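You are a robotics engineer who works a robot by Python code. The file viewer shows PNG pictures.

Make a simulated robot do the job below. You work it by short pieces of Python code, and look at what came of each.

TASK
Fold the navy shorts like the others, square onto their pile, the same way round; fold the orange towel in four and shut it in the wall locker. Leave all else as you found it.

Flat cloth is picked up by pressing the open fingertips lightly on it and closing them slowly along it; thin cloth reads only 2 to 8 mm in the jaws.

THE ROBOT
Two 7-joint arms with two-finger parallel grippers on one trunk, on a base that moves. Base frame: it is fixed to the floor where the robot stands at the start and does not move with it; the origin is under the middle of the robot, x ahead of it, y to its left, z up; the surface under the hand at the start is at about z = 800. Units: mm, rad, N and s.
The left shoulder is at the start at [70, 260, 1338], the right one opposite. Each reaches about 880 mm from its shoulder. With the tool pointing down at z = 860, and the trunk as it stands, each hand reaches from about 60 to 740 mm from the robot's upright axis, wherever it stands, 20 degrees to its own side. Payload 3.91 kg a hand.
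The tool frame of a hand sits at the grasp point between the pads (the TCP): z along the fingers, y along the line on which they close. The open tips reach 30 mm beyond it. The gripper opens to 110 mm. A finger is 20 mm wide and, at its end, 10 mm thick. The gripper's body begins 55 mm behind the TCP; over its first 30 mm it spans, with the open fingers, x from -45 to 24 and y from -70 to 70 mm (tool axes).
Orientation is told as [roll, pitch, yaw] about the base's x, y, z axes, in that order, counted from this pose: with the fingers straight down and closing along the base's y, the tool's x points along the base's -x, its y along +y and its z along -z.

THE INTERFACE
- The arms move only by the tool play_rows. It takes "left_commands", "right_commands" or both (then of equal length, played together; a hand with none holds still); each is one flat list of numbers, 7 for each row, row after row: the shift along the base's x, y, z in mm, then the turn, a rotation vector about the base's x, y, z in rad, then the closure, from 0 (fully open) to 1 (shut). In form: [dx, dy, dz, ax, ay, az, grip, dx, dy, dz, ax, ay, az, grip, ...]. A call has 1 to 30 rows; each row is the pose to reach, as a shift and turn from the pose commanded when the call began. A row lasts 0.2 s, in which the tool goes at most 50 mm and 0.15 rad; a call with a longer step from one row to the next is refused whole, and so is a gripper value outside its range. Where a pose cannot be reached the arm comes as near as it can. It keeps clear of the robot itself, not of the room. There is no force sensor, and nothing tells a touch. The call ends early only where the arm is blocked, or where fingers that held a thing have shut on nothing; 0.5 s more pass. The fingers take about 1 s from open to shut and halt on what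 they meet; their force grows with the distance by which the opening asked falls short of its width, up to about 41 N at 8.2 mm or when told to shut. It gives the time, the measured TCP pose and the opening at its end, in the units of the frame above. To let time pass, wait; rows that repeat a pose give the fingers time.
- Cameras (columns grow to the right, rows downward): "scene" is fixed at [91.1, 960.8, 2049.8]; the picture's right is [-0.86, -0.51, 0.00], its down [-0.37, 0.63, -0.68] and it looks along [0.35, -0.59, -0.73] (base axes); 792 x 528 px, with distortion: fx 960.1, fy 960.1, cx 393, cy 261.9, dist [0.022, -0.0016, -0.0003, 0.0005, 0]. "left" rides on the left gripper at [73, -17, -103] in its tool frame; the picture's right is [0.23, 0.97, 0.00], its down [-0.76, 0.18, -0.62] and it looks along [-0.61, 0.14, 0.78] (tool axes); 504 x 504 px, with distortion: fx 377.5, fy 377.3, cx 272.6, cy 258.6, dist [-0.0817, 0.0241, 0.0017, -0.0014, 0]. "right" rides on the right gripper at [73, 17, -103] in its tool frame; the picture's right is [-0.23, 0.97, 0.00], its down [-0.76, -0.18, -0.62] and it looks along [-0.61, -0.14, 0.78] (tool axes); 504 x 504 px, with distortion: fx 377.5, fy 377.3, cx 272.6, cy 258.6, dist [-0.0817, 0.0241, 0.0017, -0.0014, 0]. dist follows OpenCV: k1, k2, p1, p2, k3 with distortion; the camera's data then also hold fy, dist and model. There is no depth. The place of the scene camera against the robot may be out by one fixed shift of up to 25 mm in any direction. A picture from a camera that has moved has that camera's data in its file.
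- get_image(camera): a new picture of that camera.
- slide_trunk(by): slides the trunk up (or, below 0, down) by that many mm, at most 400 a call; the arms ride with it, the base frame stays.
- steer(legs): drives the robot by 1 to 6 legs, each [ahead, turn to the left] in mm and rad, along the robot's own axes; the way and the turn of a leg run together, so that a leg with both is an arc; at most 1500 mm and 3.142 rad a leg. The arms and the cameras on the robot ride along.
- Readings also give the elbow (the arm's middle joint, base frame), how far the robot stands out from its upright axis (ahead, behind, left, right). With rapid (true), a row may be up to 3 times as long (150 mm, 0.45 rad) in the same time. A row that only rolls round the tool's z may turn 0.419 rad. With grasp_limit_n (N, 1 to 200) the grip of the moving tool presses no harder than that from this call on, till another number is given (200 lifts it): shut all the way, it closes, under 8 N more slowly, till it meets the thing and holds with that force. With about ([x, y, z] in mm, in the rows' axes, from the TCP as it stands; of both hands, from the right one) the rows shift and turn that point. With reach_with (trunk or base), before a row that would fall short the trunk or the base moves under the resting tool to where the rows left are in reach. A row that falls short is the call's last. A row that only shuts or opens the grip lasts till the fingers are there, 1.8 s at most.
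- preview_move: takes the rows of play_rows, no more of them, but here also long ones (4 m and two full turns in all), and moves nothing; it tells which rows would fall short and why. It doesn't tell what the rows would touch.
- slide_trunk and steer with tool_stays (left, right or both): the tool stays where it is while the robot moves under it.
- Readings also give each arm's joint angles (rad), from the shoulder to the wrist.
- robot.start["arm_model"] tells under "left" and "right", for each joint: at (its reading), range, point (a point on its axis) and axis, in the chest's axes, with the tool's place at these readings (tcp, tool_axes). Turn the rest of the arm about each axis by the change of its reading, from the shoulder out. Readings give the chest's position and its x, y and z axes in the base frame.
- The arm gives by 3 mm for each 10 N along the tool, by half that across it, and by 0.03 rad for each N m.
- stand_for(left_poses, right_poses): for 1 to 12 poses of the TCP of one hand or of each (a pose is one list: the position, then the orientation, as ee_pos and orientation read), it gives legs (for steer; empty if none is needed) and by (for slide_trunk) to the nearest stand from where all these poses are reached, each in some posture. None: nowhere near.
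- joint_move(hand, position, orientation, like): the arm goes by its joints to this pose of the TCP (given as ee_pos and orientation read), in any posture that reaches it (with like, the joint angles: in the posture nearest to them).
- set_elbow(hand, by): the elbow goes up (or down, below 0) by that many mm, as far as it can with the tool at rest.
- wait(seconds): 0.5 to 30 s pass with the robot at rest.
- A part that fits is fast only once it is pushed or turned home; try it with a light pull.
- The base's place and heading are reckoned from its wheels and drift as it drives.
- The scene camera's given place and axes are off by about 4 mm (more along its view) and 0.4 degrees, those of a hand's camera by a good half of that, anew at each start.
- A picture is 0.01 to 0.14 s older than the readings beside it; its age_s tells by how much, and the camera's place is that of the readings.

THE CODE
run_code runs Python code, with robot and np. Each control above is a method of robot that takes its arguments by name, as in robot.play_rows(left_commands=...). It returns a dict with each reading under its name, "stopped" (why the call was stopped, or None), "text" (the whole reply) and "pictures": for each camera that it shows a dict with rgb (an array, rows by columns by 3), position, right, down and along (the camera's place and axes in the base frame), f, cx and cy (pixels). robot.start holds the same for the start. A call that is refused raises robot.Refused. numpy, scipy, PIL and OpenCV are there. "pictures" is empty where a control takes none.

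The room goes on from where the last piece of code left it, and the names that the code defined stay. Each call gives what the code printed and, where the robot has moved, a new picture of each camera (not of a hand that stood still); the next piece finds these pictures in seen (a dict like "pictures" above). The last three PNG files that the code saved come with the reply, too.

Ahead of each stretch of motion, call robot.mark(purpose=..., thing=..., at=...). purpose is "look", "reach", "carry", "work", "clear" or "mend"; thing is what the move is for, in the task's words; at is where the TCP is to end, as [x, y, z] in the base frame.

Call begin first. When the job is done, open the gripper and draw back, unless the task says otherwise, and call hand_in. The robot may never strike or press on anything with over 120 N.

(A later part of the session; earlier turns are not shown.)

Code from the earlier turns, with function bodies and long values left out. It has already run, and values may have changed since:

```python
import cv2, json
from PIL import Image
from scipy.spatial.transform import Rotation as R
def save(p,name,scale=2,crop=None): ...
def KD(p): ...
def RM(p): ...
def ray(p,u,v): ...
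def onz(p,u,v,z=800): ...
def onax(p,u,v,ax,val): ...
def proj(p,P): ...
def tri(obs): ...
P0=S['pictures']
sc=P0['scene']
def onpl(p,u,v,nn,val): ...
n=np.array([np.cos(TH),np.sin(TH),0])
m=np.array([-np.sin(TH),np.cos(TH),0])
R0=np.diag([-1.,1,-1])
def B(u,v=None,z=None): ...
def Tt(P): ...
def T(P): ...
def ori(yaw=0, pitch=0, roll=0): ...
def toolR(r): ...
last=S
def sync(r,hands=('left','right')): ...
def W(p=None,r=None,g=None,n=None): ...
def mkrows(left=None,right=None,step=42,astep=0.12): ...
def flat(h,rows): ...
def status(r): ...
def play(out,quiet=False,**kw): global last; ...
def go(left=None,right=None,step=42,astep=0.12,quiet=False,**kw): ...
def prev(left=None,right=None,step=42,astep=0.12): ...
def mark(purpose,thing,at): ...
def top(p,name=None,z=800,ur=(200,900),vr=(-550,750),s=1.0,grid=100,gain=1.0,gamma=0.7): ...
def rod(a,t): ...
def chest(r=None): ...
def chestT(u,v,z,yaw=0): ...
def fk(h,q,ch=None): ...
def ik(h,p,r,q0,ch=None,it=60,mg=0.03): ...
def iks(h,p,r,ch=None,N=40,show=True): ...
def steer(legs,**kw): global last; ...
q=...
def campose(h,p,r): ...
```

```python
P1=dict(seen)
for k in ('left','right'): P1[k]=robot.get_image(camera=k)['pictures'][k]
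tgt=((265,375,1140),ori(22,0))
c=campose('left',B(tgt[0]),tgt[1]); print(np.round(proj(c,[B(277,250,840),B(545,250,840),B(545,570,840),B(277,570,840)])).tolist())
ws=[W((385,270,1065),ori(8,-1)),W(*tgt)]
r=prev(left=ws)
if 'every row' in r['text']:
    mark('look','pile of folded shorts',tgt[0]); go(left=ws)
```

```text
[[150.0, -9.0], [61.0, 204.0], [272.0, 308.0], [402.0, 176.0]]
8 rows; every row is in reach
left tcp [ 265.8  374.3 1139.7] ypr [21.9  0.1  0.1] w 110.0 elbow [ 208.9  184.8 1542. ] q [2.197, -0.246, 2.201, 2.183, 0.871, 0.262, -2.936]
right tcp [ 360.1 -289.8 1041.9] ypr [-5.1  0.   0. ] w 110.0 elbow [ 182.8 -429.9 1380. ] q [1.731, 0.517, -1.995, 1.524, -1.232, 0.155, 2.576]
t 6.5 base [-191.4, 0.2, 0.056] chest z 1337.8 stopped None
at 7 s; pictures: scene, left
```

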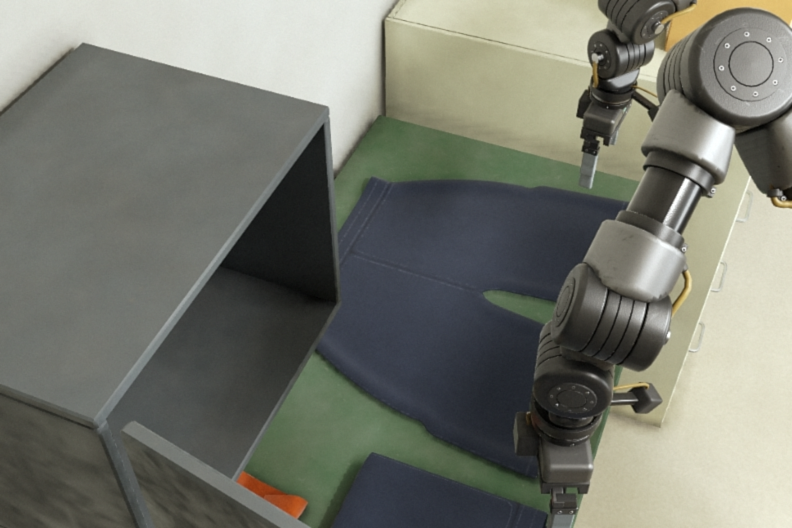

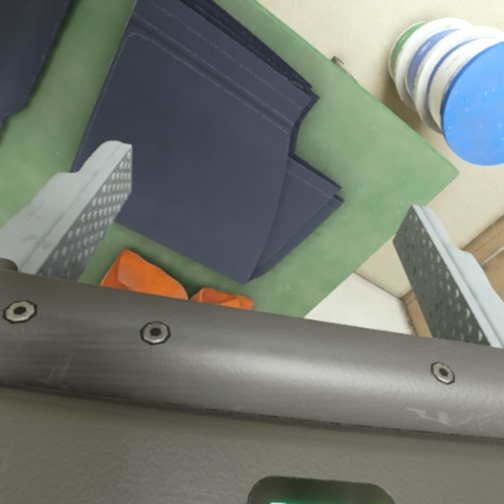

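```python
P2=dict(seen); L2=P2['left']
def enh(p,name,scale=3,crop=None,gamma=0.6,gain=1.0):
    im=(np.clip(np.asarray(p['rgb'])/255.*gain,0,1)**gamma*255).astype(np.uint8); save(im,name,scale,crop)
enh(L2,'a.png',4,(60,0,360,310),0.7,1.6)
top(L2,'b.png',z=830,ur=(200,700),vr=(150,750),s=2,grid=50,gain=1.5)
top(P1['left'],'c.png',z=830,ur=(200,700),vr=(150,750),s=2,grid=50,gain=1.5)
```

```text
at 7 s; pictures: a.png, b.png, c.png
```

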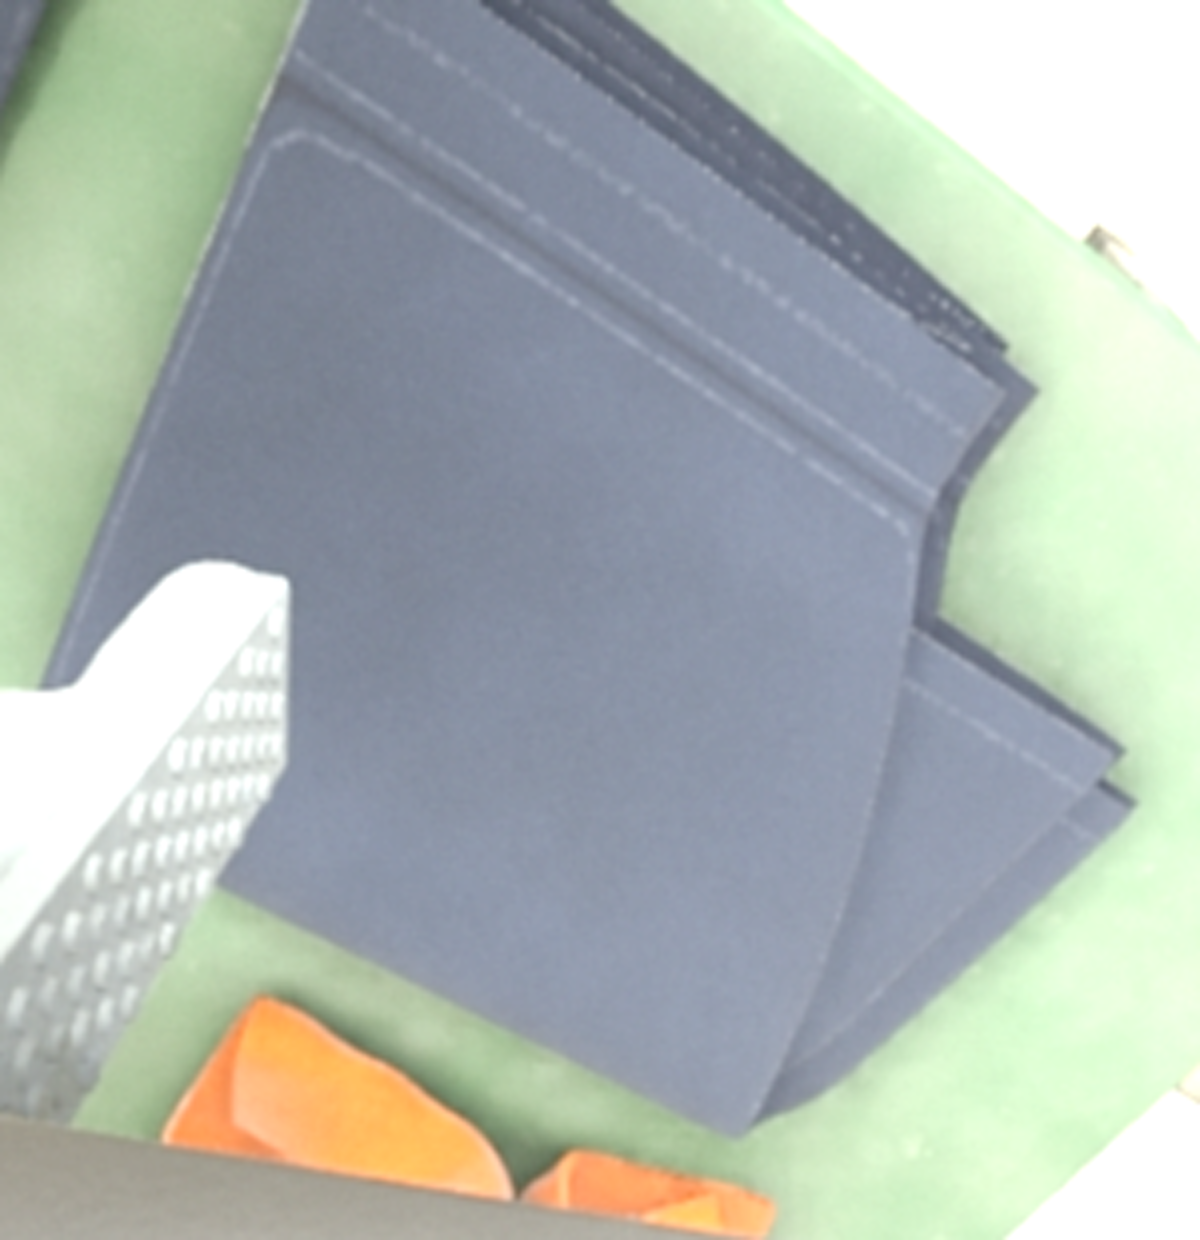

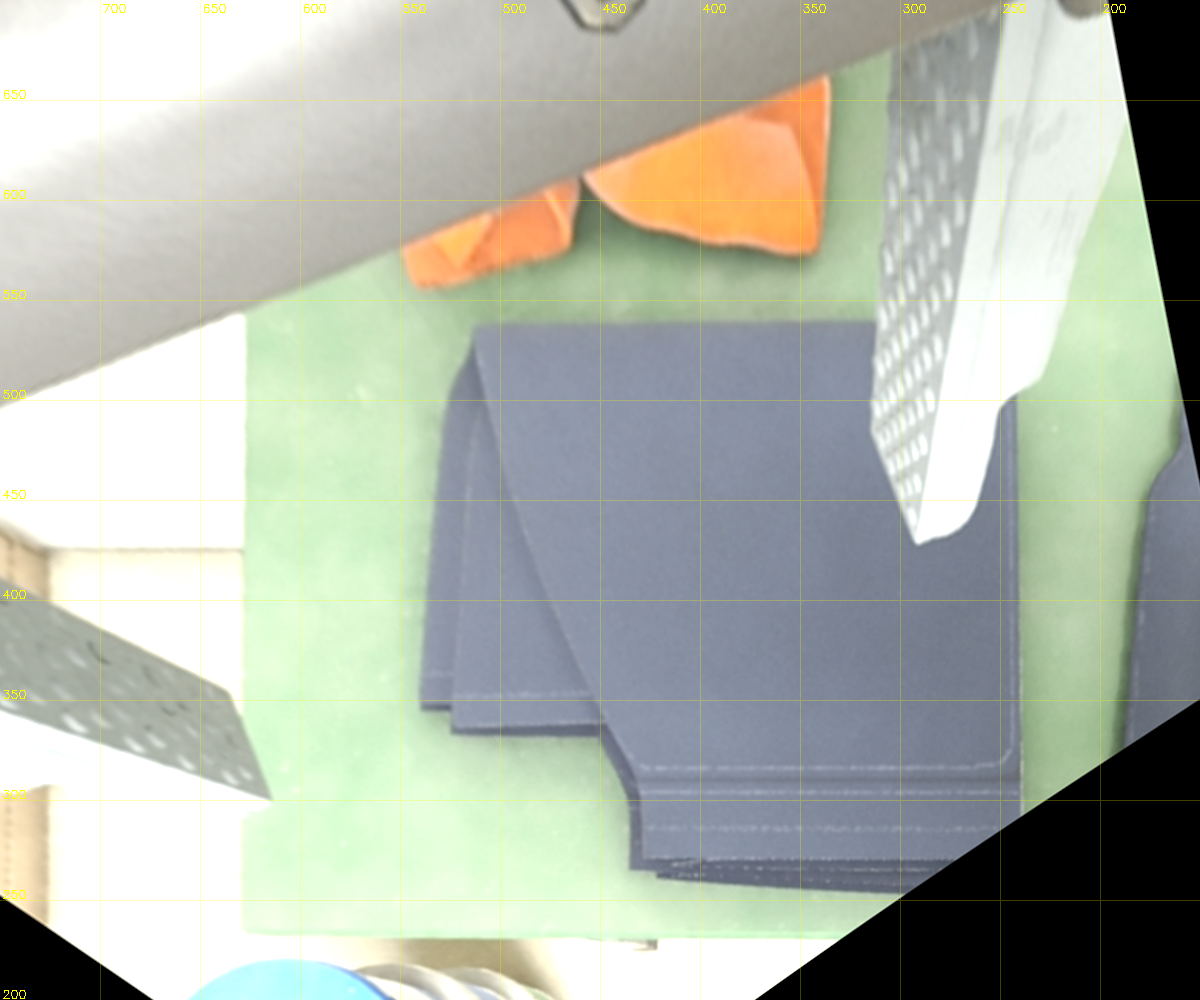

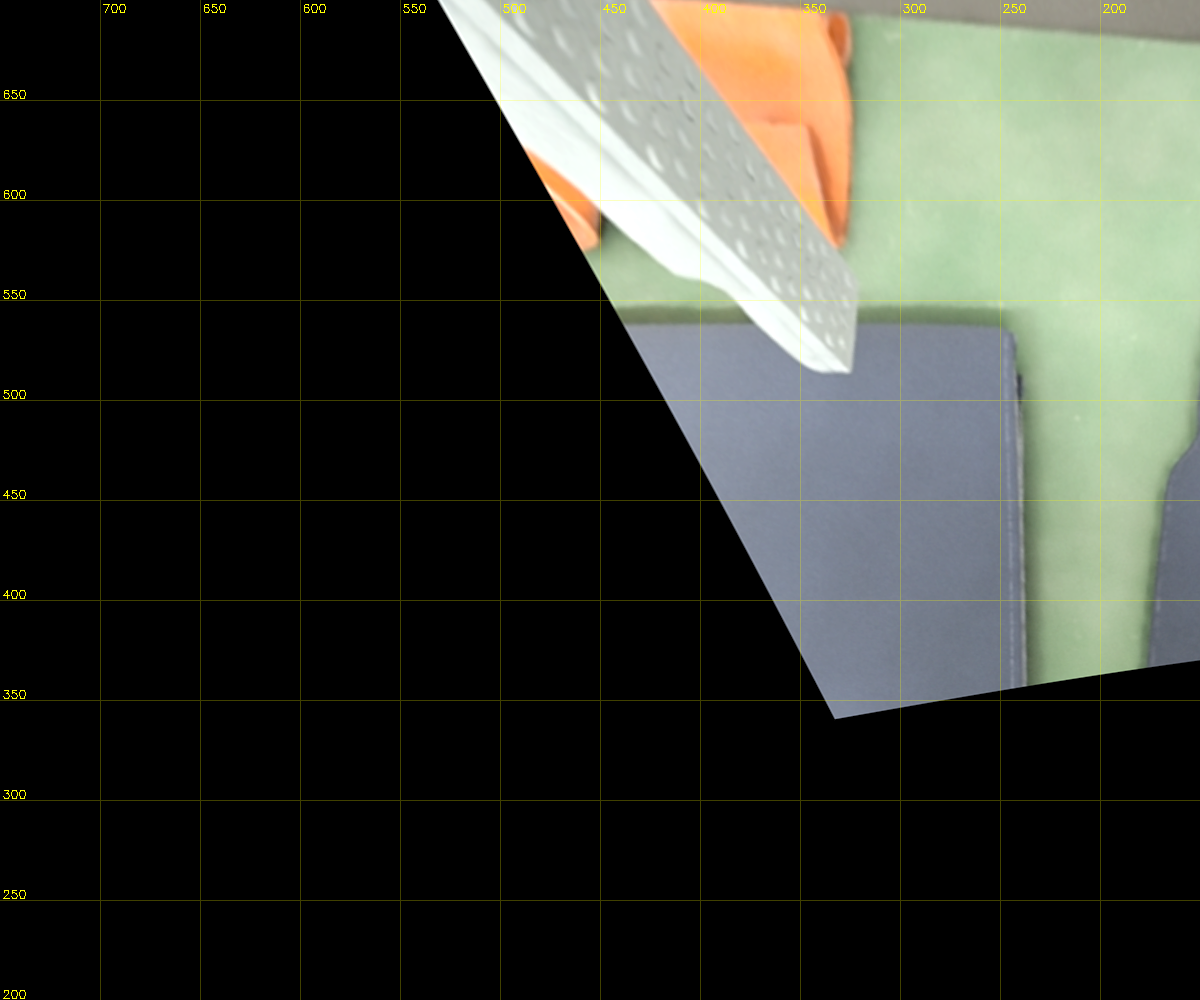

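```python
def crop(p,c,hw=20,scale=8,gamma=0.6):
    im=(np.clip(np.asarray(p['rgb'])/255.,0,1)**gamma*255).astype(np.uint8)
    M=np.array([[scale,0,-(c[0]-hw)*scale],[0,scale,-(c[1]-hw)*scale]],float)
    o=cv2.warpAffine(im,M,(2*hw*scale,2*hw*scale),flags=cv2.INTER_CUBIC)
    cv2.drawMarker(o,(hw*scale,hw*scale),(255,0,0),cv2.MARKER_CROSS,14,1); cv2.putText(o,str(tuple(c)),(3,14),0,0.5,(255,255,0),1)
    return o
def crops(lst,name,cols=4,**kw):
    ims=[crop(p,c,**kw) for p,c in lst]
    while len(ims)%cols: ims.append(ims[0]*0)
    Image.fromarray(np.vstack([np.hstack(ims[i:i+cols]) for i in range(0,len(ims),cols)])).save(name)
s1=P1['scene']
crops([(s1,(631,202)),(P1['right'],(68,72)),(s1,(372,453)),(P1['left'],(331,213)),(s1,(547,512)),(L2,(245,284)),(s1,(373,177)),(P0['right'],(365,286)),(s1,(676,191)),(s1,(384,116)),(s1,(307,501)),(L2,(126,249))],'a.png')
print('hem corner',[T(x) if i==0 else x for i,x in enumerate(tri([(s1,631,202),(P1['right'],68,72)]))])
print('notch',[T(x) if i==0 else x for i,x in enumerate(tri([(P0['right'],172,67),(P1['right'],196,236)]))])
print('waist',[T(x) if i==0 else x for i,x in enumerate(tri([(s1,373,177),(P0['right'],365,286)]))])
print('pile far right',[T(x) if i==0 else x for i,x in enumerate(tri([(s1,372,453),(P1['left'],331,213)]))])
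print('towel corner',[T(x) if i==0 else x for i,x in enumerate(tri([(s1,307,501),(L2,126,249),(P1['left'],396,256)]))])
top(s1,'b.png',z=803,ur=(230,870),vr=(-540,300),s=1.6,grid=50,gain=1.4)
top(P1['right'],'c.png',z=803,ur=(230,870),vr=(-540,300),s=1.6,grid=50,gain=1.4)
```

```text
hem corner [array([ 304.6, -452.8,  801.2]), [6.405334974000764, 6.405334974000723]]
notch [array([ 491.1, -422.5,  800.3]), [0.09845702706717364, 0.09845702706727441]]
waist [array([ 787. , -327.6,  809.3]), [1.8827020108594374, 1.882702010859504]]
pile far right [array([540.4, 250.1, 826.9]), [2.6165007821386608, 2.6165007821388144]]
towel corner [array([601.1, 345.2, 802.1]), [3.8541707902668607, 1.3844730083494214, 3.0385361206333767]]
at 7 s; pictures: a.png, b.png, c.png
```

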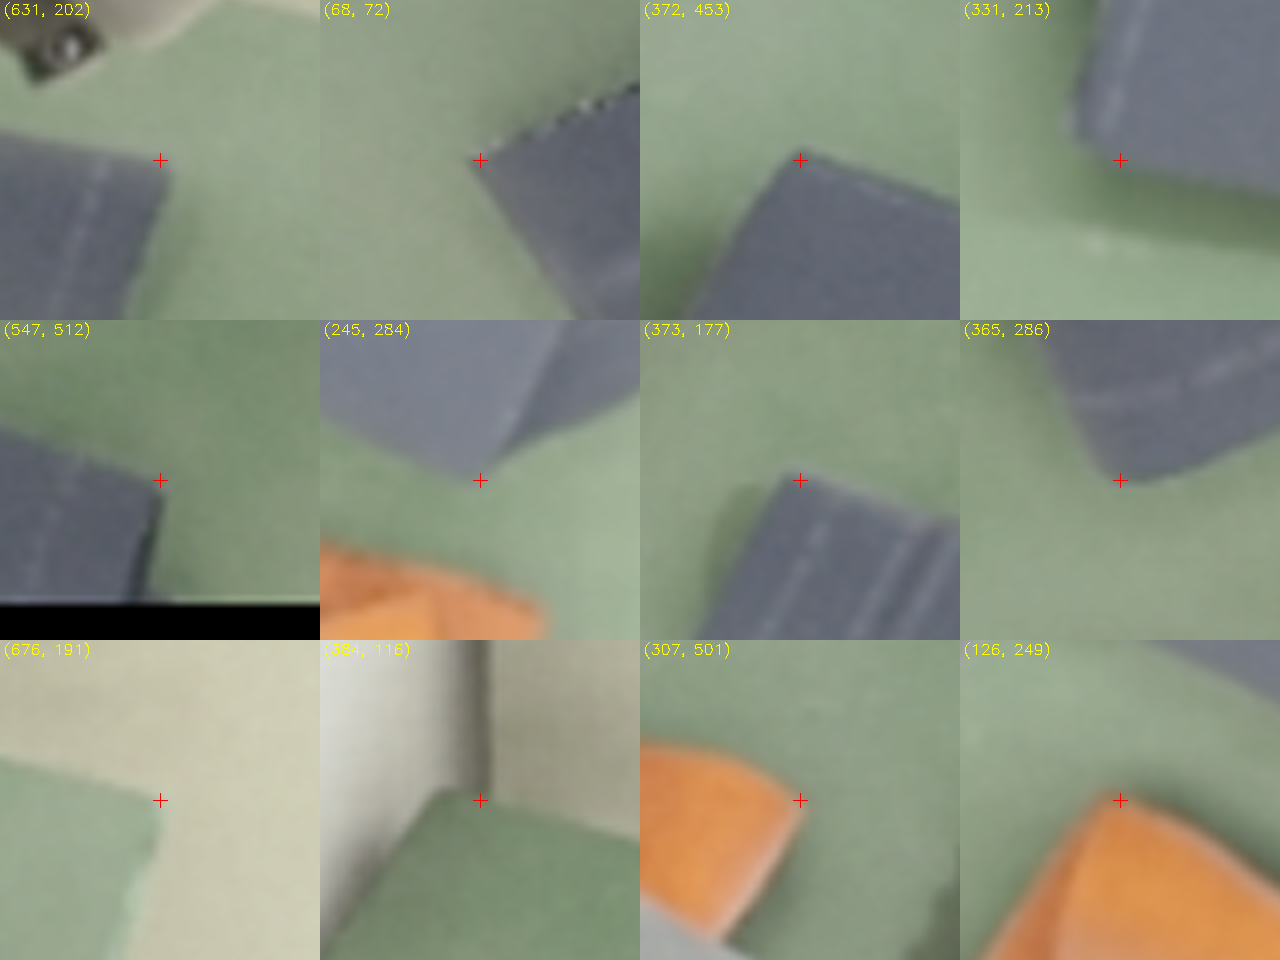

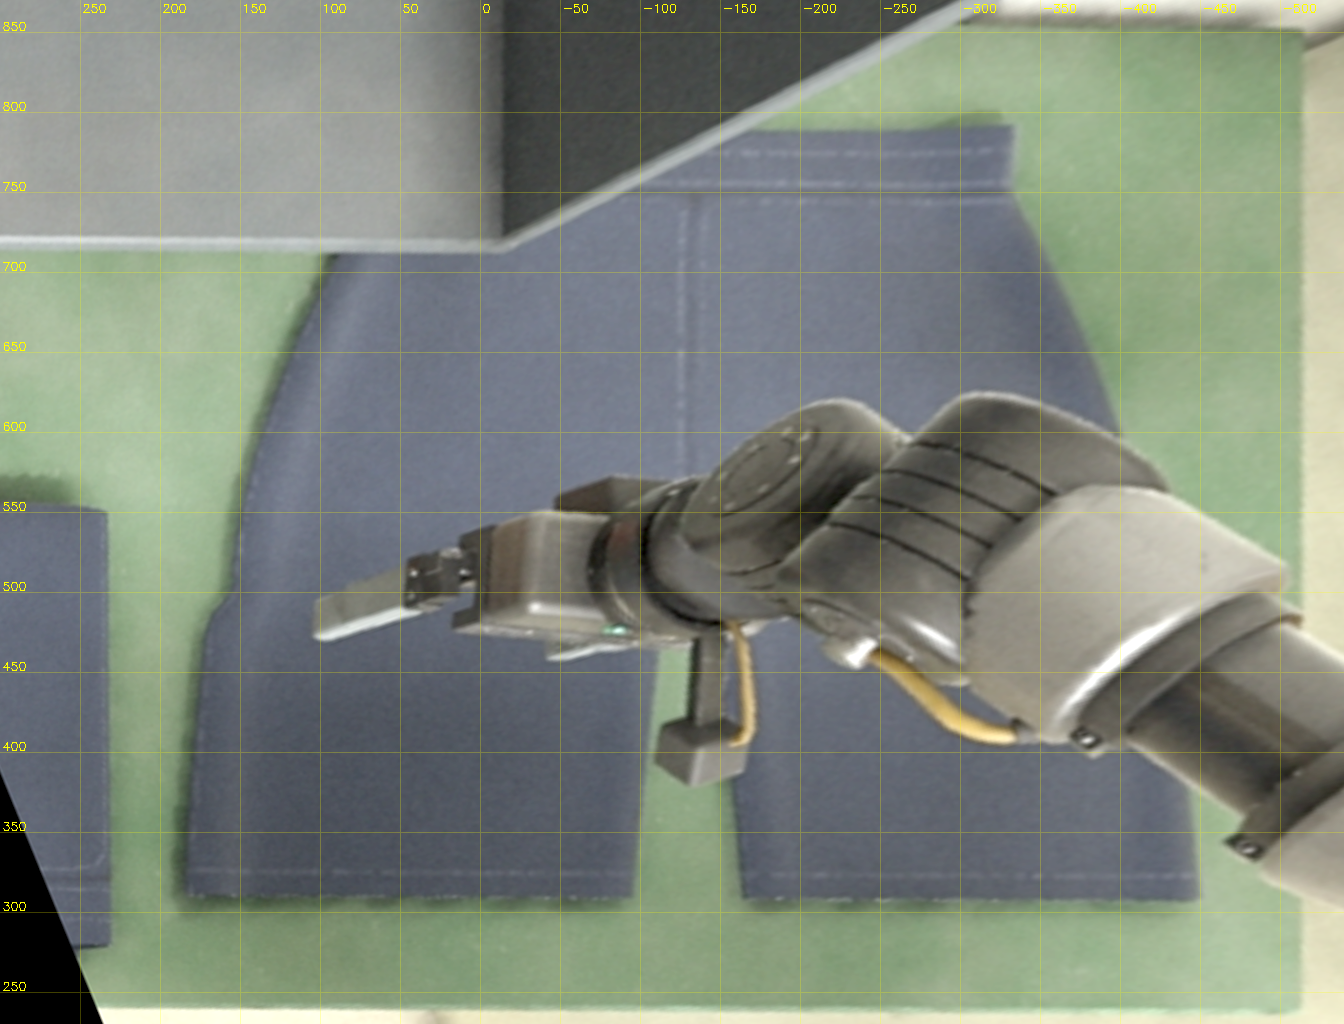

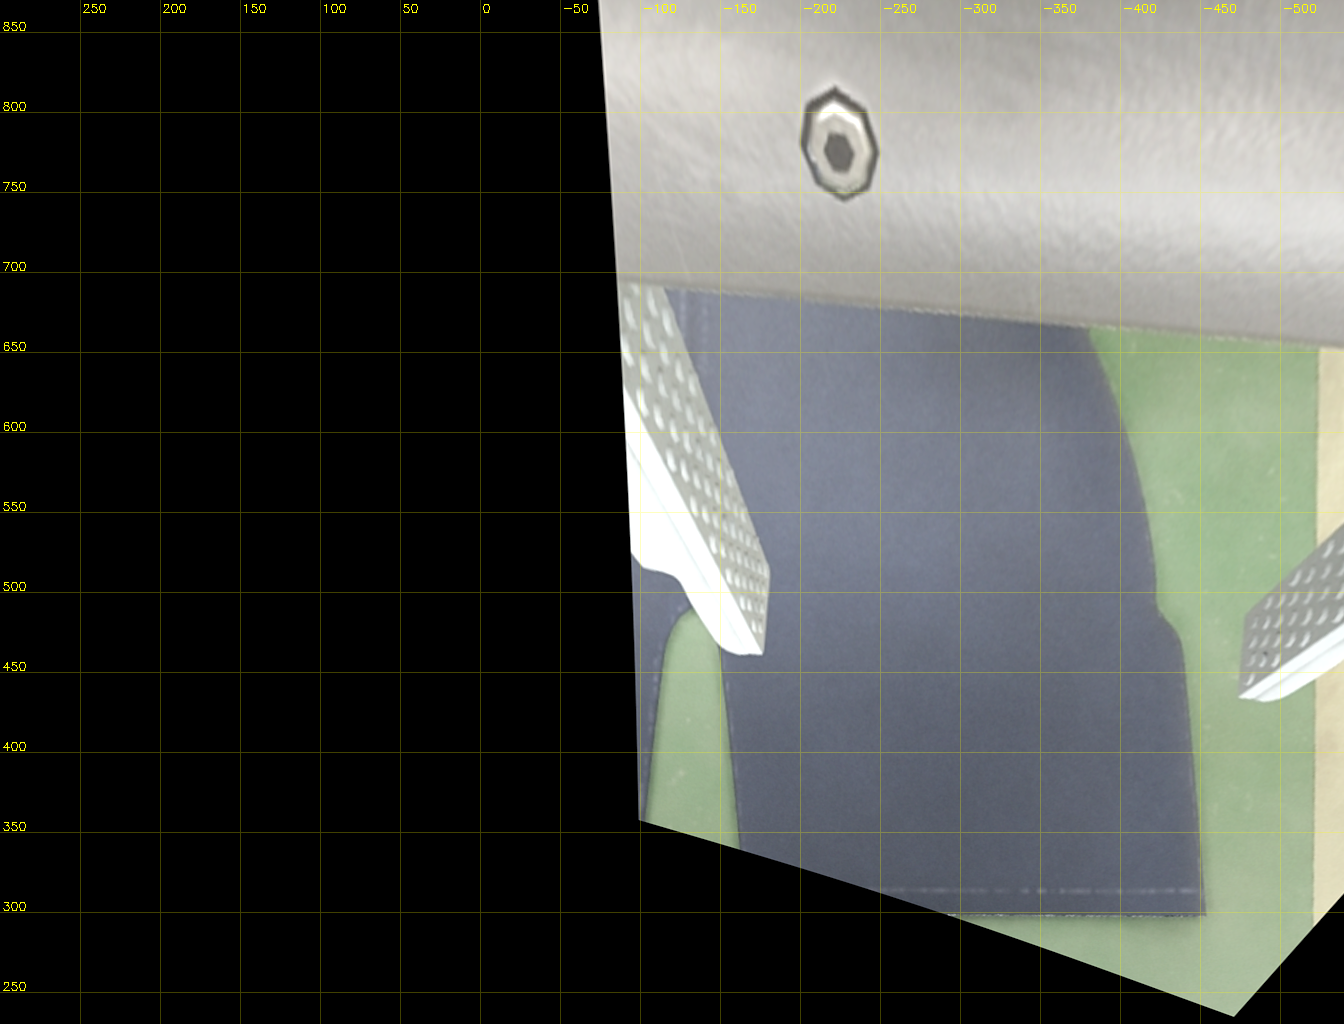

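```python
QN={'left':np.array([1.3,0.4,-1.9,1.4,-1.0,0.,2.6]),'right':np.array([1.3,0.4,-1.9,1.4,-1.0,0.,2.6])}
def segd(a,b,c,d):
    s=np.linspace(0,1,7)[:,None]; A=a+s*(b-a); C=c+s*(d-c)
    return np.linalg.norm(A[:,None]-C[None],axis=2).min()
def links(h,q,ch):
    P,Rm,pts,_=fk(h,q,ch); return [(pts[1],pts[3]),(pts[3],pts[4]),(pts[4],pts[5]),(pts[5],P)]
def bestik(h,p,r,ch):
    best=None
    for s in ([1.3,0.4,-1.9,1.4,-1.0,0.,2.4],[0.8,-0.2,-1.6,1.2,-1.2,0.,2.4],[1.2,0.9,-2.0,2.0,-1.0,0.,2.4]):
        q,a,b=ik(h,p,r,s,ch,it=40); e=a+200*b
        if best is None or e<best[1]: best=(q,e)
        if e<2: break
    return best
def evalst(bu,bv,hd,cz,Lp,Rp,show=False):
    ch=chestT(bu,bv,cz,hd); errs=[];ds=[]
    for (pl,rl),(pr,rr) in zip(Lp,Rp):
        ql,el=bestik('left',B(pl),rl,ch); qr,er=bestik('right',B(pr),rr,ch)
        d=min(segd(*a,*b) for a in links('left',ql,ch) for b in links('right',qr,ch))
        errs+=[el,er]; ds.append(d)
        if show: print(np.round(ql,2),round(el),T(fk('left',ql,ch)[2][3]),'|',np.round(qr,2),round(er),T(fk('right',qr,ch)[2][3]),'d',round(d))
    return np.round(errs).astype(int),round(min(ds))
Lp=[((755,-315,830),ori(0,-30)),((755,-133,940),ori(0,-30)),((755,50,845),ori(0,-30))]
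Rp=[((345,-435,830),ori(0,0)),((345,-133,1010),ori(0,0)),((345,165,845),ori(0,0))]
import time; t0=time.time(); res=[]
for cz in (1250,1338,1420):
  for bu in (40,90):
    for bv in (0,60,120,180):
      for hd in (-10,-20,-30,-40):
        e,d=evalst(bu,bv,hd,cz,Lp,Rp); res.append((e.max(),cz,bu,bv,hd,e,d))
res.sort(key=lambda x:x[0])
for x in res[:14]: print(x)
print(time.time()-t0)
```

```text
(np.int64(34), 1338, 90, 60, -40, array([34,  0,  6, 16,  0, 32]), 300)
(np.int64(68), 1338, 40, 60, -40, array([61,  0,  0,  0,  0, 68]), 300)
(np.int64(72), 1338, 90, 0, -30, array([33,  0,  0, 72,  0, 61]), 272)
(np.int64(77), 1338, 90, 0, -40, array([ 0,  0, 18, 37,  0, 77]), 296)
(np.int64(77), 1420, 90, 0, -40, array([36,  0,  0,  8,  0, 77]), 294)
(np.int64(78), 1420, 90, 0, -30, array([78,  0,  0, 39,  0, 60]), 276)
(np.int64(79), 1420, 90, 60, -40, array([79,  0,  0,  0,  0, 34]), 314)
(np.int64(80), 1338, 90, 60, -30, array([80,  0,  0, 51,  0, 10]), 286)
(np.int64(83), 1338, 90, 120, -40, array([83,  0,  0,  0,  0, 71]), 294)
(np.int64(90), 1338, 40, 0, -30, array([62,  0,  0, 38,  0, 90]), 274)
(np.int64(97), 1250, 90, 0, -40, array([ 0,  0, 62, 56,  0, 97]), 254)
(np.int64(99), 1250, 90, 180, -40, array([99,  0,  0,  0, 14, 62]), 257)
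(np.int64(104), 1420, 40, 60, -40, array([104,   0,   0,   0,   0,  69]), 287)
(np.int64(105), 1420, 40, 0, -30, array([105,   0,   0,   8,   0,  90]), 265)
9.917242288589478
at 7 s; pictures: none, as the robot has not moved
```

```python
im=np.array(sc['rgb']).copy()
for z,col in ((800,(255,0,0)),(1000,(0,255,0)),(300,(0,0,255)),(1250,(255,0,255))):
    for rad in (50,100,150,280):
        if (rad==280)!=(z==300): continue
        a=np.linspace(0,2*np.pi,90); uv=proj(sc,np.stack([rad*np.cos(a),rad*np.sin(a),a*0+z],1))
        for x,y in uv:
            if 0<=x<792 and 0<=y<528: cv2.circle(im,(int(x),int(y)),1,col,-1)
save(im,'a.png',3,(450,100,792,528))
Lp=[((755,-315,830),ori(0,-30)),((755,-220,915),ori(0,-30)),((755,-133,940),ori(0,-30)),((755,-40,915),ori(0,-30)),((755,50,845),ori(0,-30))]
Rp=[((345,-435,830),ori(0,0)),((345,-290,970),ori(0,0)),((345,-133,1010),ori(0,0)),((345,20,970),ori(0,0)),((345,165,845),ori(0,0))]
for st in ((90,0,-42,1380),(90,0,-20,1380),(90,0,-10,1380),(110,20,-42,1380),(110,20,-20,1380),(110,40,-42,1380),(110,60,-45,1380),(130,90,-45,1380),(130,90,-50,1380),(110,20,-10,1420),(110,20,-42,1420)):
    print(st,evalst(*st,Lp,Rp))
```

```text
(90, 0, -42, 1380) (array([ 2,  0,  0,  0,  0, 17,  0, 94,  0, 77]), 282)
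(90, 0, -20, 1380) (array([131,   0,   0,   3,   0,  87,   0,  87,   0,  35]), 213)
(90, 0, -10, 1380) (array([179,   0,  54,  18,   0, 113,   0, 116,   0,   7]), 176)
(110, 20, -42, 1380) (array([ 7,  0,  0,  0,  7, 24,  0, 76,  0, 49]), 278)
(110, 20, -20, 1380) (array([110,   0,   0,   0,   0,  92,   0, 101,   0,   7]), 216)
(110, 40, -42, 1380) (array([23,  0,  0,  0,  3, 17,  0, 62,  0, 35]), 273)
(110, 60, -45, 1380) (array([25,  0,  0,  0,  7,  0,  0, 57,  0, 25]), 273)
(130, 90, -45, 1380) (array([40,  0,  0,  0, 12,  0, 10, 38,  0,  0]), 267)
(130, 90, -50, 1380) (array([19,  0,  0,  0, 25,  0, 17, 48,  0,  0]), 277)
(110, 20, -10, 1420) (array([198,   0,  72,   0,   0,  94,   0, 101,   0,   0]), 192)
(110, 20, -42, 1420) (array([32,  0,  0,  0,  0,  8,  0, 67,  0, 51]), 287)
at 7 s; pictures: a.png
```

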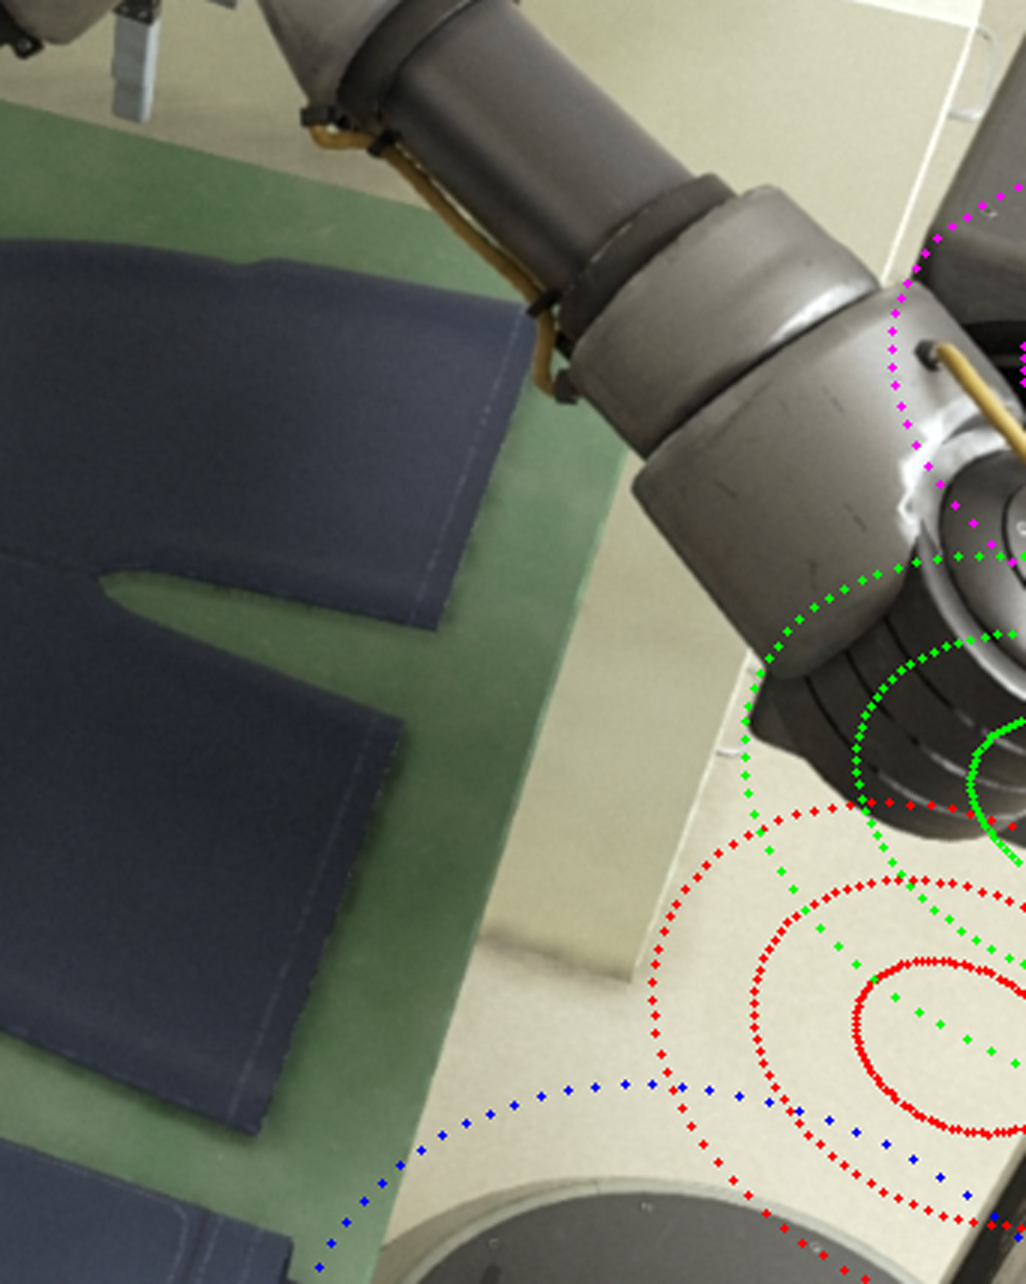

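```python
t0=time.time(); res=[]
for pr in (0,25):
 for cz in (1338,1410):
  for bu,bv in ((60,0),(60,50),(100,0),(100,50),(100,100),(140,50),(140,100)):
      for hd in (-30,-38,-46):
        Lp=[((755,-315,826),ori(0,-38)),((755,-133,920),ori(0,-38)),((755,50,840),ori(0,-38))]
        Rp=[((355,-435,830),ori(0,pr)),((355,-133,980),ori(0,pr)),((355,30,950),ori(0,pr)),((355,165,845),ori(0,pr))]
        Lp.insert(2,((755,-30,900),ori(0,-38)))
        e,d=evalst(bu,bv,hd,cz,Lp,Rp); res.append((int(e.max()),pr,cz,bu,bv,hd,e,d))
res.sort(key=lambda x:x[0])
for x in res[:16]: print(x)
print(time.time()-t0)
```

```text
(45, 0, 1338, 100, 100, -46, array([34,  0,  6,  0,  0, 45,  0, 17]), 258)
(46, 0, 1338, 140, 100, -46, array([24,  0, 32,  0, 33, 46,  0,  0]), 267)
(53, 0, 1410, 140, 50, -38, array([53,  0,  0, 13,  0, 39,  0,  8]), 272)
(56, 0, 1410, 140, 50, -46, array([27,  0,  0,  0,  0, 56,  0, 20]), 283)
(59, 0, 1338, 100, 50, -38, array([29,  0,  0, 18,  0, 59,  0, 36]), 258)
(59, 0, 1410, 140, 100, -46, array([59,  0,  0,  0,  0, 26,  0,  0]), 277)
(62, 0, 1410, 100, 50, -46, array([38,  0,  0,  0,  0, 62,  0, 49]), 283)
(62, 25, 1410, 140, 100, -46, array([59, 31,  0,  0,  0, 61,  0, 62]), 211)
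(63, 0, 1338, 60, 50, -38, array([49,  0,  0,  0,  0, 58,  0, 63]), 262)
(66, 0, 1410, 100, 0, -30, array([66,  0,  0, 30,  0, 48,  0, 59]), 260)
(69, 0, 1338, 100, 50, -30, array([69,  0,  0, 45,  0, 68,  0, 20]), 233)
(69, 0, 1338, 100, 100, -38, array([69,  0,  0,  0,  0, 37,  0,  0]), 243)
(70, 0, 1410, 100, 50, -38, array([70,  0,  0,  0,  0, 38,  0, 35]), 270)
(72, 0, 1338, 140, 100, -38, array([52,  0,  0, 20, 19, 64,  0, 72]), 254)
(73, 0, 1410, 100, 0, -38, array([34,  0,  0,  5,  0, 71,  0, 73]), 280)
(75, 0, 1338, 140, 50, -38, array([11,  0, 25, 43, 22, 75,  0,  9]), 259)
10.90383243560791
at 7 s; pictures: none, as the robot has not moved
```

```python
ch=(np.array([0,0,1338.]),np.eye(3))
for z in (760,830,900,980):
    row=[]
    for x in range(150,800,75):
        ok=[y for y in range(-100,320,20) if bestik('right',np.array([x,y,z],float),R.from_euler('z',0.4),ch)[1]<3]
        row.append((x,max(ok) if ok else None))
    print(z,row)
LA=[((755,-315,826),ori(0,-35)),((755,-225,900),ori(0,-35)),((755,-133,925),ori(0,-35))]
RA=[((350,-435,830),ori(0,0)),((350,-290,960),ori(0,0)),((350,-133,1000),ori(0,0))]
LB=[LA[-1],((755,-30,900),ori(0,-35)),((755,50,840),ori(0,-35))]
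RB=[RA[-1],((350,30,950),ori(0,0)),((350,165,845),ori(0,0))]
for cz in (1338,1400):
  for nm,Lp,Rp in (('A',LA,RA),('B',LB,RB)):
    res=[]
    for bu in (-20,30,80,130):
      for bv in (-50,0,50,100,150):
        for hd in (-15,-25,-35,-45):
            e,d=evalst(bu,bv,hd,cz,Lp,Rp); res.append((int(e.max()),bu,bv,hd,d))
    res.sort(key=lambda x:x[0]); print(cz,nm,res[:12])
```

```text
760 [(150, 200), (225, 180), (300, 160), (375, 140), (450, 120), (525, 20), (600, None), (675, None), (750, None)]
830 [(150, 200), (225, 200), (300, 120), (375, 140), (450, 120), (525, 80), (600, -20), (675, None), (750, None)]
900 [(150, None), (225, None), (300, None), (375, 120), (450, 120), (525, 80), (600, 20), (675, None), (750, None)]
980 [(150, None), (225, None), (300, None), (375, 120), (450, 120), (525, 100), (600, 40), (675, -80), (750, None)]
1338 A [(9, 80, 50, -45, 300), (10, 30, 0, -45, 273), (13, 80, 0, -45, 272), (16, 30, -50, -35, 249), (28, 130, 100, -45, 303), (31, -20, 0, -45, 279), (36, 30, 50, -45, 288), (39, 80, -50, -45, 272), (41, -20, -50, -35, 248), (41, 80, 0, -35, 272), (41, 130, 50, -45, 302), (44, 30, 0, -35, 271)]
1338 B [(26, 30, 150, -25, 182), (36, 80, 100, -35, 241), (37, 30, 150, -45, 255), (41, 30, 100, -35, 227), (43, 80, 150, -35, 259), (45, 80, 100, -45, 265), (45, 130, 100, -45, 266), (50, 30, 100, -25, 203), (52, 30, 150, -35, 208), (52, 80, 50, -35, 254), (55, -20, 150, -25, 135), (56, -20, 50, -15, 86)]
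1400 A [(10, 80, 0, -45, 277), (18, 130, 0, -45, 287), (22, 130, 50, -45, 296), (29, 80, -50, -35, 272), (31, 80, -50, -45, 282), (33, 130, -50, -45, 277), (37, 30, 0, -45, 275), (43, 30, -50, -45, 288), (45, 30, -50, -35, 250), (45, 80, 50, -45, 296), (49, 130, 0, -35, 271), (50, 80, 0, -35, 286)]
1400 B [(0, 80, 150, -35, 237), (0, 80, 150, -45, 261), (0, 130, 150, -45, 272), (4, 30, 150, -35, 217), (7, 80, 100, -35, 244), (12, 30, 100, -25, 183), (25, 130, 100, -45, 274), (28, 80, 150, -25, 199), (28, 130, 150, -35, 267), (31, 80, 100, -45, 278), (37, 30, 150, -45, 255), (37, 80, 100, -25, 201)]
at 7 s; pictures: none, as the robot has not moved
```

```python
t0=time.time()
def paths(ro,pl=-35,uh=350,uw=755):
    Lp=[((uw,-315,826),ori(0,pl)),((uw,-225,900),ori(0,pl)),((uw,-133,925),ori(0,pl)),((uw,-30,900),ori(0,pl)),((uw,50,840),ori(0,pl))]
    Rp=[((uh,-435,830),ori(0,0)),((uh,-290,960),ori(0,0,ro*.5)),((uh,-133,1000),ori(0,0,ro)),((uh,30,950),ori(0,0,ro)),((uh,155,840),ori(0,0,ro))]
    return Lp,Rp
for ro in (25,38):
  res=[]
  for cz in (1338,1400):
    for bu in (40,90,140):
      for bv in (-50,0,50):
        for hd in (-25,-35,-45):
            e,d=evalst(bu,bv,hd,cz,*paths(ro)); res.append((int(e.max()),cz,bu,bv,hd,e.tolist(),d))
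  res.sort(key=lambda x:x[0]); print(ro); [print('  ',x) for x in res[:7]]
print(time.time()-t0)
```

```text
25
   (3, 1400, 140, 0, -45, [0, 0, 0, 0, 0, 0, 0, 0, 0, 3], 296)
   (18, 1400, 140, 50, -45, [18, 0, 0, 0, 0, 0, 0, 0, 0, 0], 281)
   (21, 1400, 140, 0, -35, [21, 0, 0, 0, 0, 0, 0, 0, 0, 0], 281)
   (24, 1338, 140, 50, -35, [24, 0, 0, 0, 20, 0, 18, 6, 0, 0], 266)
   (26, 1400, 140, -50, -35, [0, 0, 0, 0, 0, 0, 0, 0, 0, 26], 287)
   (31, 1400, 140, -50, -25, [31, 0, 0, 0, 0, 8, 0, 0, 0, 1], 274)
   (32, 1338, 140, 0, -35, [0, 0, 0, 0, 32, 5, 16, 10, 0, 0], 294)
38
   (0, 1400, 140, -50, -35, [0, 0, 0, 0, 0, 0, 0, 0, 0, 0], 297)
   (0, 1400, 140, 0, -45, [0, 0, 0, 0, 0, 0, 0, 0, 0, 0], 295)
   (9, 1338, 90, 0, -35, [9, 0, 0, 0, 0, 0, 0, 0, 0, 0], 287)
   (11, 1338, 140, -50, -25, [0, 0, 0, 0, 11, 0, 0, 0, 0, 0], 275)
   (14, 1338, 90, 50, -45, [3, 0, 0, 0, 14, 0, 3, 0, 0, 0], 292)
   (15, 1338, 90, -50, -25, [15, 0, 0, 0, 0, 0, 0, 0, 0, 0], 284)
   (18, 1400, 140, 50, -45, [18, 0, 0, 0, 0, 0, 0, 0, 0, 0], 293)
8.528727293014526
at 7 s; pictures: none, as the robot has not moved
```

```python
LOCK=(np.array([568,255,1150]),np.array([870,660,1470]))
def boxd(P,bx): return np.linalg.norm(np.maximum(np.maximum(bx[0]-P,P-bx[1]),0),axis=-1)
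def clear(h,q,ch=None):
    s=np.linspace(0,1,9)[:,None]; pts=np.vstack([a+s*(b-a) for a,b in links(h,q,ch)]); PT=np.stack([pts@n,pts@m,pts[:,2]],1)
    dl=boxd(PT,LOCK).min()
    a=np.array([560,650.]); b=np.array([175,708.]); t=np.clip((PT[:,:2]-a)@(b-a)/((b-a)@(b-a)),0,1)
    dd=np.hypot(np.linalg.norm(PT[:,:2]-a-t[:,None]*(b-a),axis=1),np.maximum(np.maximum(1150-PT[:,2],PT[:,2]-1470),0)).min()
    return round(dl),round(dd)
for st in ((110,-20,-35,1360),(90,-30,-35,1338),(90,-50,-30,1338),(120,-50,-32,1370)):
    Lp,Rp=paths(35); print(st,evalst(*st,Lp,Rp,show=True)); ch=chestT(st[0],st[1],st[3],st[2])
    for q in iks('left',B(Lp[-1][0]),Lp[-1][1],ch,N=40,show=False):
        if q[2]<0 and q[0]>-0.3: print('     end',np.round(q,2),T(fk('left',q,ch)[2][3]),clear('left',q,ch))
```

```text
[ 0.98 -0.21 -1.28  0.16 -0.37 -0.79  1.95] 0 [ 506.6 -110.3 1163.9] | [ 1.25  0.42 -2.09  1.64 -0.94 -0.33  2.15] 0 [ 215.6 -571.3 1233.2] d 319
[ 1.16  0.24 -1.62  1.11 -1.14 -0.89  2.95] 0 [ 630.7    4.  1208.2] | [ 1.35  0.38 -1.86  2.06 -1.07 -0.19  2.55] 0 [ 240.3 -568.1 1272.8] d 310
[ 0.96  0.48 -1.23  1.46 -1.42 -1.14  2.97] 0 [ 641.9  108.3 1169.9] | [ 1.23  0.19 -1.73  2.12 -0.95 -0.2   2.72] 0 [ 284.1 -510.2 1229.6] d 300
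[ 1.02  0.75 -1.54  1.7  -1.14 -1.04  2.97] 0 [ 659.5  201.  1204.7] | [ 1.03 -0.22 -1.82  1.83 -0.94 -0.4   2.77] 0 [ 333.2 -358.5 1166.6] d 296
[ 1.09  0.87 -1.99  1.68 -0.57 -0.96  2.75] 0 [ 660.2  243.7 1226.9] | [ 0.25 -0.37 -1.36  1.18 -0.96 -0.84  1.76] 3 [ 186.4 -188.7 1030.4] d 296
(110, -20, -35, 1360) (array([0, 0, 0, 0, 0, 0, 0, 0, 0, 3]), 296)
     end [ 1.05  0.88 -1.93  1.68 -0.57 -0.97  2.71] [ 656.2  250.3 1221.3] (5, 411)
     end [ 0.73  0.93 -1.44  1.68 -0.56 -1.05  2.41] [ 619.7  290.  1177.4] (0, 365)
     end [ 0.39  0.88 -0.94  1.69 -0.48 -1.12  2.04] [ 569.4  313.9 1127.1] (23, 337)
     end [ 0.17  0.77 -0.62  1.7  -0.34 -1.17  1.67] [ 521.5  316.9 1085.8] (78, 341)
     end [-0.02  0.43 -0.2   1.7   0.15 -1.19  0.77] [ 423.5  265.9 1013.7] (175, 423)
[ 1.06 -0.2  -1.55  0.14 -0.63 -0.63  2.28] 0 [ 497.  -126.4 1161.5] | [ 1.29  0.38 -2.06  1.65 -0.99 -0.3   2.2 ] 0 [ 212.2 -575.2 1224.7] d 317
[ 1.21  0.28 -1.63  1.14 -1.17 -0.86  2.96] 0 [ 623.1    4.5 1203.4] | [ 1.39  0.34 -1.82  2.04 -1.1  -0.13  2.6 ] 0 [ 237.7 -568.4 1266.1] d 310
[ 1.02  0.53 -1.25  1.48 -1.44 -1.07  2.97] 0 [ 634.2  107.5 1168.6] | [ 1.28  0.14 -1.69  2.09 -0.97 -0.15  2.77] 0 [ 281.  -509.4 1225.1] d 300
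[ 1.1   0.79 -1.59  1.71 -1.15 -0.98  2.97] 0 [ 648.   200.  1206.6] | [ 1.08 -0.26 -1.78  1.79 -0.96 -0.35  2.81] 0 [ 327.7 -357.1 1165.1] d 296
[ 1.14  0.92 -1.97  1.7  -0.6  -0.92  2.73] 0 [ 642.3  248.2 1222.1] | [ 0.2  -0.37 -1.2   1.16 -1.12 -0.94  1.74] 65 [ 156.2 -193.2 1004.9] d 314
(90, -30, -35, 1338) (array([ 0,  0,  0,  0,  0,  0,  0,  0,  0, 65]), 296)
     end [ 0.75  0.98 -1.38  1.69 -0.64 -1.01  2.42] [ 602.2  290.9 1168.3] (0, 362)
     end [ 0.38  0.9  -0.82  1.7  -0.61 -1.1   2.06] [ 550.6  310.6 1111.2] (43, 342)
     end [ 0.06  0.63 -0.27  1.71 -0.33 -1.21  1.35] [ 460.9  293.7 1030.8] (139, 386)
     end [-0.    0.43 -0.08  1.72  0.   -1.23  0.8 ] [409.6 252.3 992.5] (190, 445)
[ 1.02 -0.24 -1.33  0.15 -0.44 -0.75  1.97] 0 [ 491.5 -117.8 1156.8] | [ 1.27  0.46 -2.05  1.76 -1.   -0.38  2.3 ] 0 [ 235.3 -599.7 1219.8] d 319
[ 1.26  0.19 -1.76  1.1  -1.11 -0.76  2.96] 0 [ 610.9   -2.3 1217.5] | [ 1.38  0.38 -1.82  2.13 -1.1  -0.21  2.71] 0 [ 270.4 -585.  1260.5] d 310
[ 1.15  0.47 -1.48  1.46 -1.31 -0.96  2.97] 0 [ 631.2  104.3 1197.2] | [ 1.26  0.17 -1.7   2.15 -0.97 -0.23  2.87] 0 [ 315.6 -517.6 1220.4] d 300
[ 1.25  0.71 -1.83  1.68 -1.03 -0.89  2.97] 0 [ 642.4  188.5 1233.7] | [ 1.07 -0.25 -1.77  1.81 -0.95 -0.41  2.87] 0 [ 353.  -359.  1161.8] d 296
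[ 1.16  0.86 -1.97  1.65 -0.58 -0.89  2.66] 0 [ 623.4  251.5 1218.9] | [ 0.22 -0.37 -1.21  1.15 -1.05 -0.92  1.77] 59 [ 176.3 -210.1 1006.7] d 309
(90, -50, -30, 1338) (array([ 0,  0,  0,  0,  0,  0,  0,  0,  0, 59]), 296)
     end [ 1.17  0.85 -1.99  1.65 -0.58 -0.88  2.67] [ 624.7  249.6 1220.8] (5, 406)
     end [ 0.63  0.9  -1.16  1.65 -0.62 -1.02  2.18] [ 560.3  300.4 1137.4] (15, 350)
     end [ 0.34  0.79 -0.69  1.65 -0.55 -1.11  1.81] [ 507.9  304.8 1082.3] (84, 356)
     end [ 0.14  0.6  -0.33  1.67 -0.34 -1.18  1.3 ] [ 447.1  282.8 1028. ] (146, 399)
     end [ 0.06  0.38 -0.12  1.68  0.   -1.21  0.72] [395.1 233.8 988.4] (201, 465)
[ 1.   -0.25 -1.66  0.14 -0.61 -0.61  2.35] 0 [ 505.3 -131.3 1174.1] | [ 1.2   0.45 -2.09  1.73 -0.94 -0.43  2.24] 0 [ 240.3 -598.1 1228.5] d 316
[ 1.14  0.24 -1.64  1.17 -1.12 -0.92  2.95] 0 [ 636.1    3.8 1210.6] | [ 1.3   0.38 -1.87  2.13 -1.07 -0.29  2.65] 0 [ 276.6 -586.5 1265.9] d 310
[ 0.98  0.49 -1.33  1.51 -1.36 -1.11  2.97] 0 [ 646.3  107.8 1182.9] | [ 1.18  0.16 -1.76  2.15 -0.94 -0.31  2.79] 0 [ 319.8 -519.  1222.3] d 300
[ 1.11  0.74 -1.75  1.72 -1.02 -1.01  2.97] 0 [ 665.9  190.4 1231.4] | [ 0.98 -0.25 -1.84  1.81 -0.92 -0.47  2.8 ] 0 [ 355.2 -360.6 1163.3] d 296
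[ 1.07  0.87 -2.01  1.68 -0.46 -0.96  2.65] 0 [ 652.7  244.  1231. ] | [ 0.16 -0.37 -1.33  1.16 -0.81 -0.89  1.61] 9 [ 180.7 -199.4 1033.9] d 302
(120, -50, -32, 1370) (array([0, 0, 0, 0, 0, 0, 0, 0, 0, 9]), 296)
     end [ 1.22  0.79 -2.27  1.68 -0.45 -0.92  2.83] [ 670.3  210.6 1254.3] (44, 453)
     end [ 0.66  0.93 -1.4   1.68 -0.44 -1.04  2.25] [ 602.6  292.4 1176.6] (0, 360)
     end [ 0.37  0.88 -0.98  1.68 -0.37 -1.09  1.93] [ 557.8  309.4 1134.8] (18, 341)
     end [ 0.18  0.79 -0.68  1.69 -0.27 -1.12  1.63] [ 515.3  310.4 1098.7] (72, 346)
     end [-0.02  0.5  -0.26  1.69  0.03 -1.15  0.93] [ 429.   269.7 1033.8] (158, 412)
     end [-0.05  0.36 -0.12  1.69  0.17 -1.14  0.62] [ 397.8  235.4 1013.3] (192, 455)
at 7 s; pictures: none, as the robot has not moved
```

```python
def swivels(h,p,r,ch):
    out=[]
    for s in ([1.3,0.4,-2.4,1.4,-0.8,0.,2.6],[1.3,0.4,-1.9,1.4,-1.0,0.,2.4],[0.9,0.4,-1.3,1.2,-1.2,-0.5,2.2]):
        q,a,b=ik(h,p,r,s,ch,it=40)
        if a+200*b<3: out.append(q)
    return out
def arc(bu,bv,hd,d,a):
    h0=np.radians(hd); a=np.radians(a); c=d*np.sinc(a/2/np.pi)
    return bu+c*np.cos(h0+a/2),bv+c*np.sin(h0+a/2),np.degrees(h0+a)
t0=time.time(); cz=1338
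Lp,Rp=paths(30)
for A in ((90,-10,-42),(110,20,-44),(80,30,-46)):
    print('A',A,evalst(*A,cz,Lp[:3],Rp[:3]),[clear('left',q,chestT(A[0],A[1],cz,A[2]))[0] for q in swivels('left',B(Lp[2][0]),Lp[2][1],chestT(A[0],A[1],cz,A[2]))])
    for d in (-100,-150,-200):
        for a in (10,20,28):
            Bs=arc(*A,d,a); ch=chestT(Bs[0],Bs[1],cz,Bs[2])
            print('   ',d,a,np.round(Bs),evalst(*Bs,cz,Lp[2:],Rp[2:]),[clear('left',q,ch)[0] for q in swivels('left',B(Lp[4][0]),Lp[4][1],ch)])
print(time.time()-t0)
```

```text
A (90, -10, -42) (array([ 0,  0,  0,  0, 15,  0]), 306) []
    -100 10 [ 10.  50. -32.] (array([ 0,  0,  0,  0,  0, 12]), 294) [54, 15, 26]
    -100 20 [  6.  43. -22.] (array([0, 0, 0, 0, 0, 0]), 245) [70, 55, 58]
    -100 28 [  3.  36. -14.] (array([14,  0,  0,  0,  0,  0]), 226) [113, 100, 91]
    -150 10 [-30.  80. -32.] (array([ 0,  0,  0,  0,  0, 14]), 254) [75, 57, 56]
    -150 20 [-37.  69. -22.] (array([27,  0,  0,  0,  0,  0]), 210) [130, 117, 103]
    -150 28 [-41.  60. -14.] (array([64,  0, 15,  0,  9,  0]), 157) []
    -200 10 [-70. 110. -32.] (array([37,  0,  0,  0,  0, 22]), 194) [134, 120, 103]
    -200 20 [-79.  95. -22.] (array([77,  0, 27,  0, 20,  0]), 162) []
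    -200 28 [-85.  83. -14.] (array([120,   0,  64,   0,  55,   0]), 151) []
A (110, 20, -44) (array([ 0,  0,  0,  0, 30,  0]), 309) []
    -100 10 [ 32.  83. -34.] (array([0, 0, 0, 0, 0, 0]), 291) [35, 8, 11]
    -100 20 [ 28.  76. -24.] (array([0, 0, 0, 0, 0, 0]), 258) [49, 24, 36]
    -100 28 [ 24.  70. -16.] (array([9, 0, 0, 0, 0, 0]), 246) [81, 68, 64]
    -150 10 [ -6. 114. -34.] (array([0, 0, 0, 0, 0, 0]), 260) [54, 27, 31]
    -150 20 [-14. 103. -24.] (array([23,  0,  0,  0,  0,  0]), 242) [98, 83, 72]
    -150 28 [-19.  94. -16.] (array([62,  0,  4,  0,  0,  0]), 186) [140, 140]
    -200 10 [-45. 146. -34.] (array([33,  0,  0,  0,  0,  0]), 234) [101, 85, 72]
    -200 20 [-55. 131. -24.] (array([72,  0, 19,  0,  6,  0]), 175) []
    -200 28 [-61. 119. -16.] (array([108,   0,  54,   0,  42,   0]), 168) []
A (80, 30, -46) (array([ 0,  0,  0,  0, 12,  0]), 305) []
    -100 10 [  5.  96. -36.] (array([0, 0, 0, 0, 0, 3]), 290) [48, 14, 19]
    -100 20 [ -0.  88. -26.] (array([0, 0, 0, 0, 0, 0]), 264) [67, 50, 51]
    -100 28 [ -4.  82. -18.] (array([31,  0,  0,  0,  0,  0]), 220) [113, 100, 87]
    -150 10 [-33. 128. -36.] (array([0, 0, 0, 0, 0, 6]), 262) [72, 53, 49]
    -150 20 [-41. 118. -26.] (array([43,  0,  0,  0,  0,  0]), 214) [134, 121, 101]
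    -150 28 [-46. 109. -18.] (array([80,  0, 27,  0, 15,  0]), 171) []
    -200 10 [-71. 161. -36.] (array([53,  0,  0,  0,  0, 15]), 216) [138, 127, 103]
    -200 20 [-81. 147. -26.] (array([93,  0, 39,  0, 27,  0]), 175) []
    -200 28 [-88. 135. -18.] (array([136,   0,  75,   0,  62,   0]), 166) []
2.498386859893799
at 7 s; pictures: none, as the robot has not moved
```

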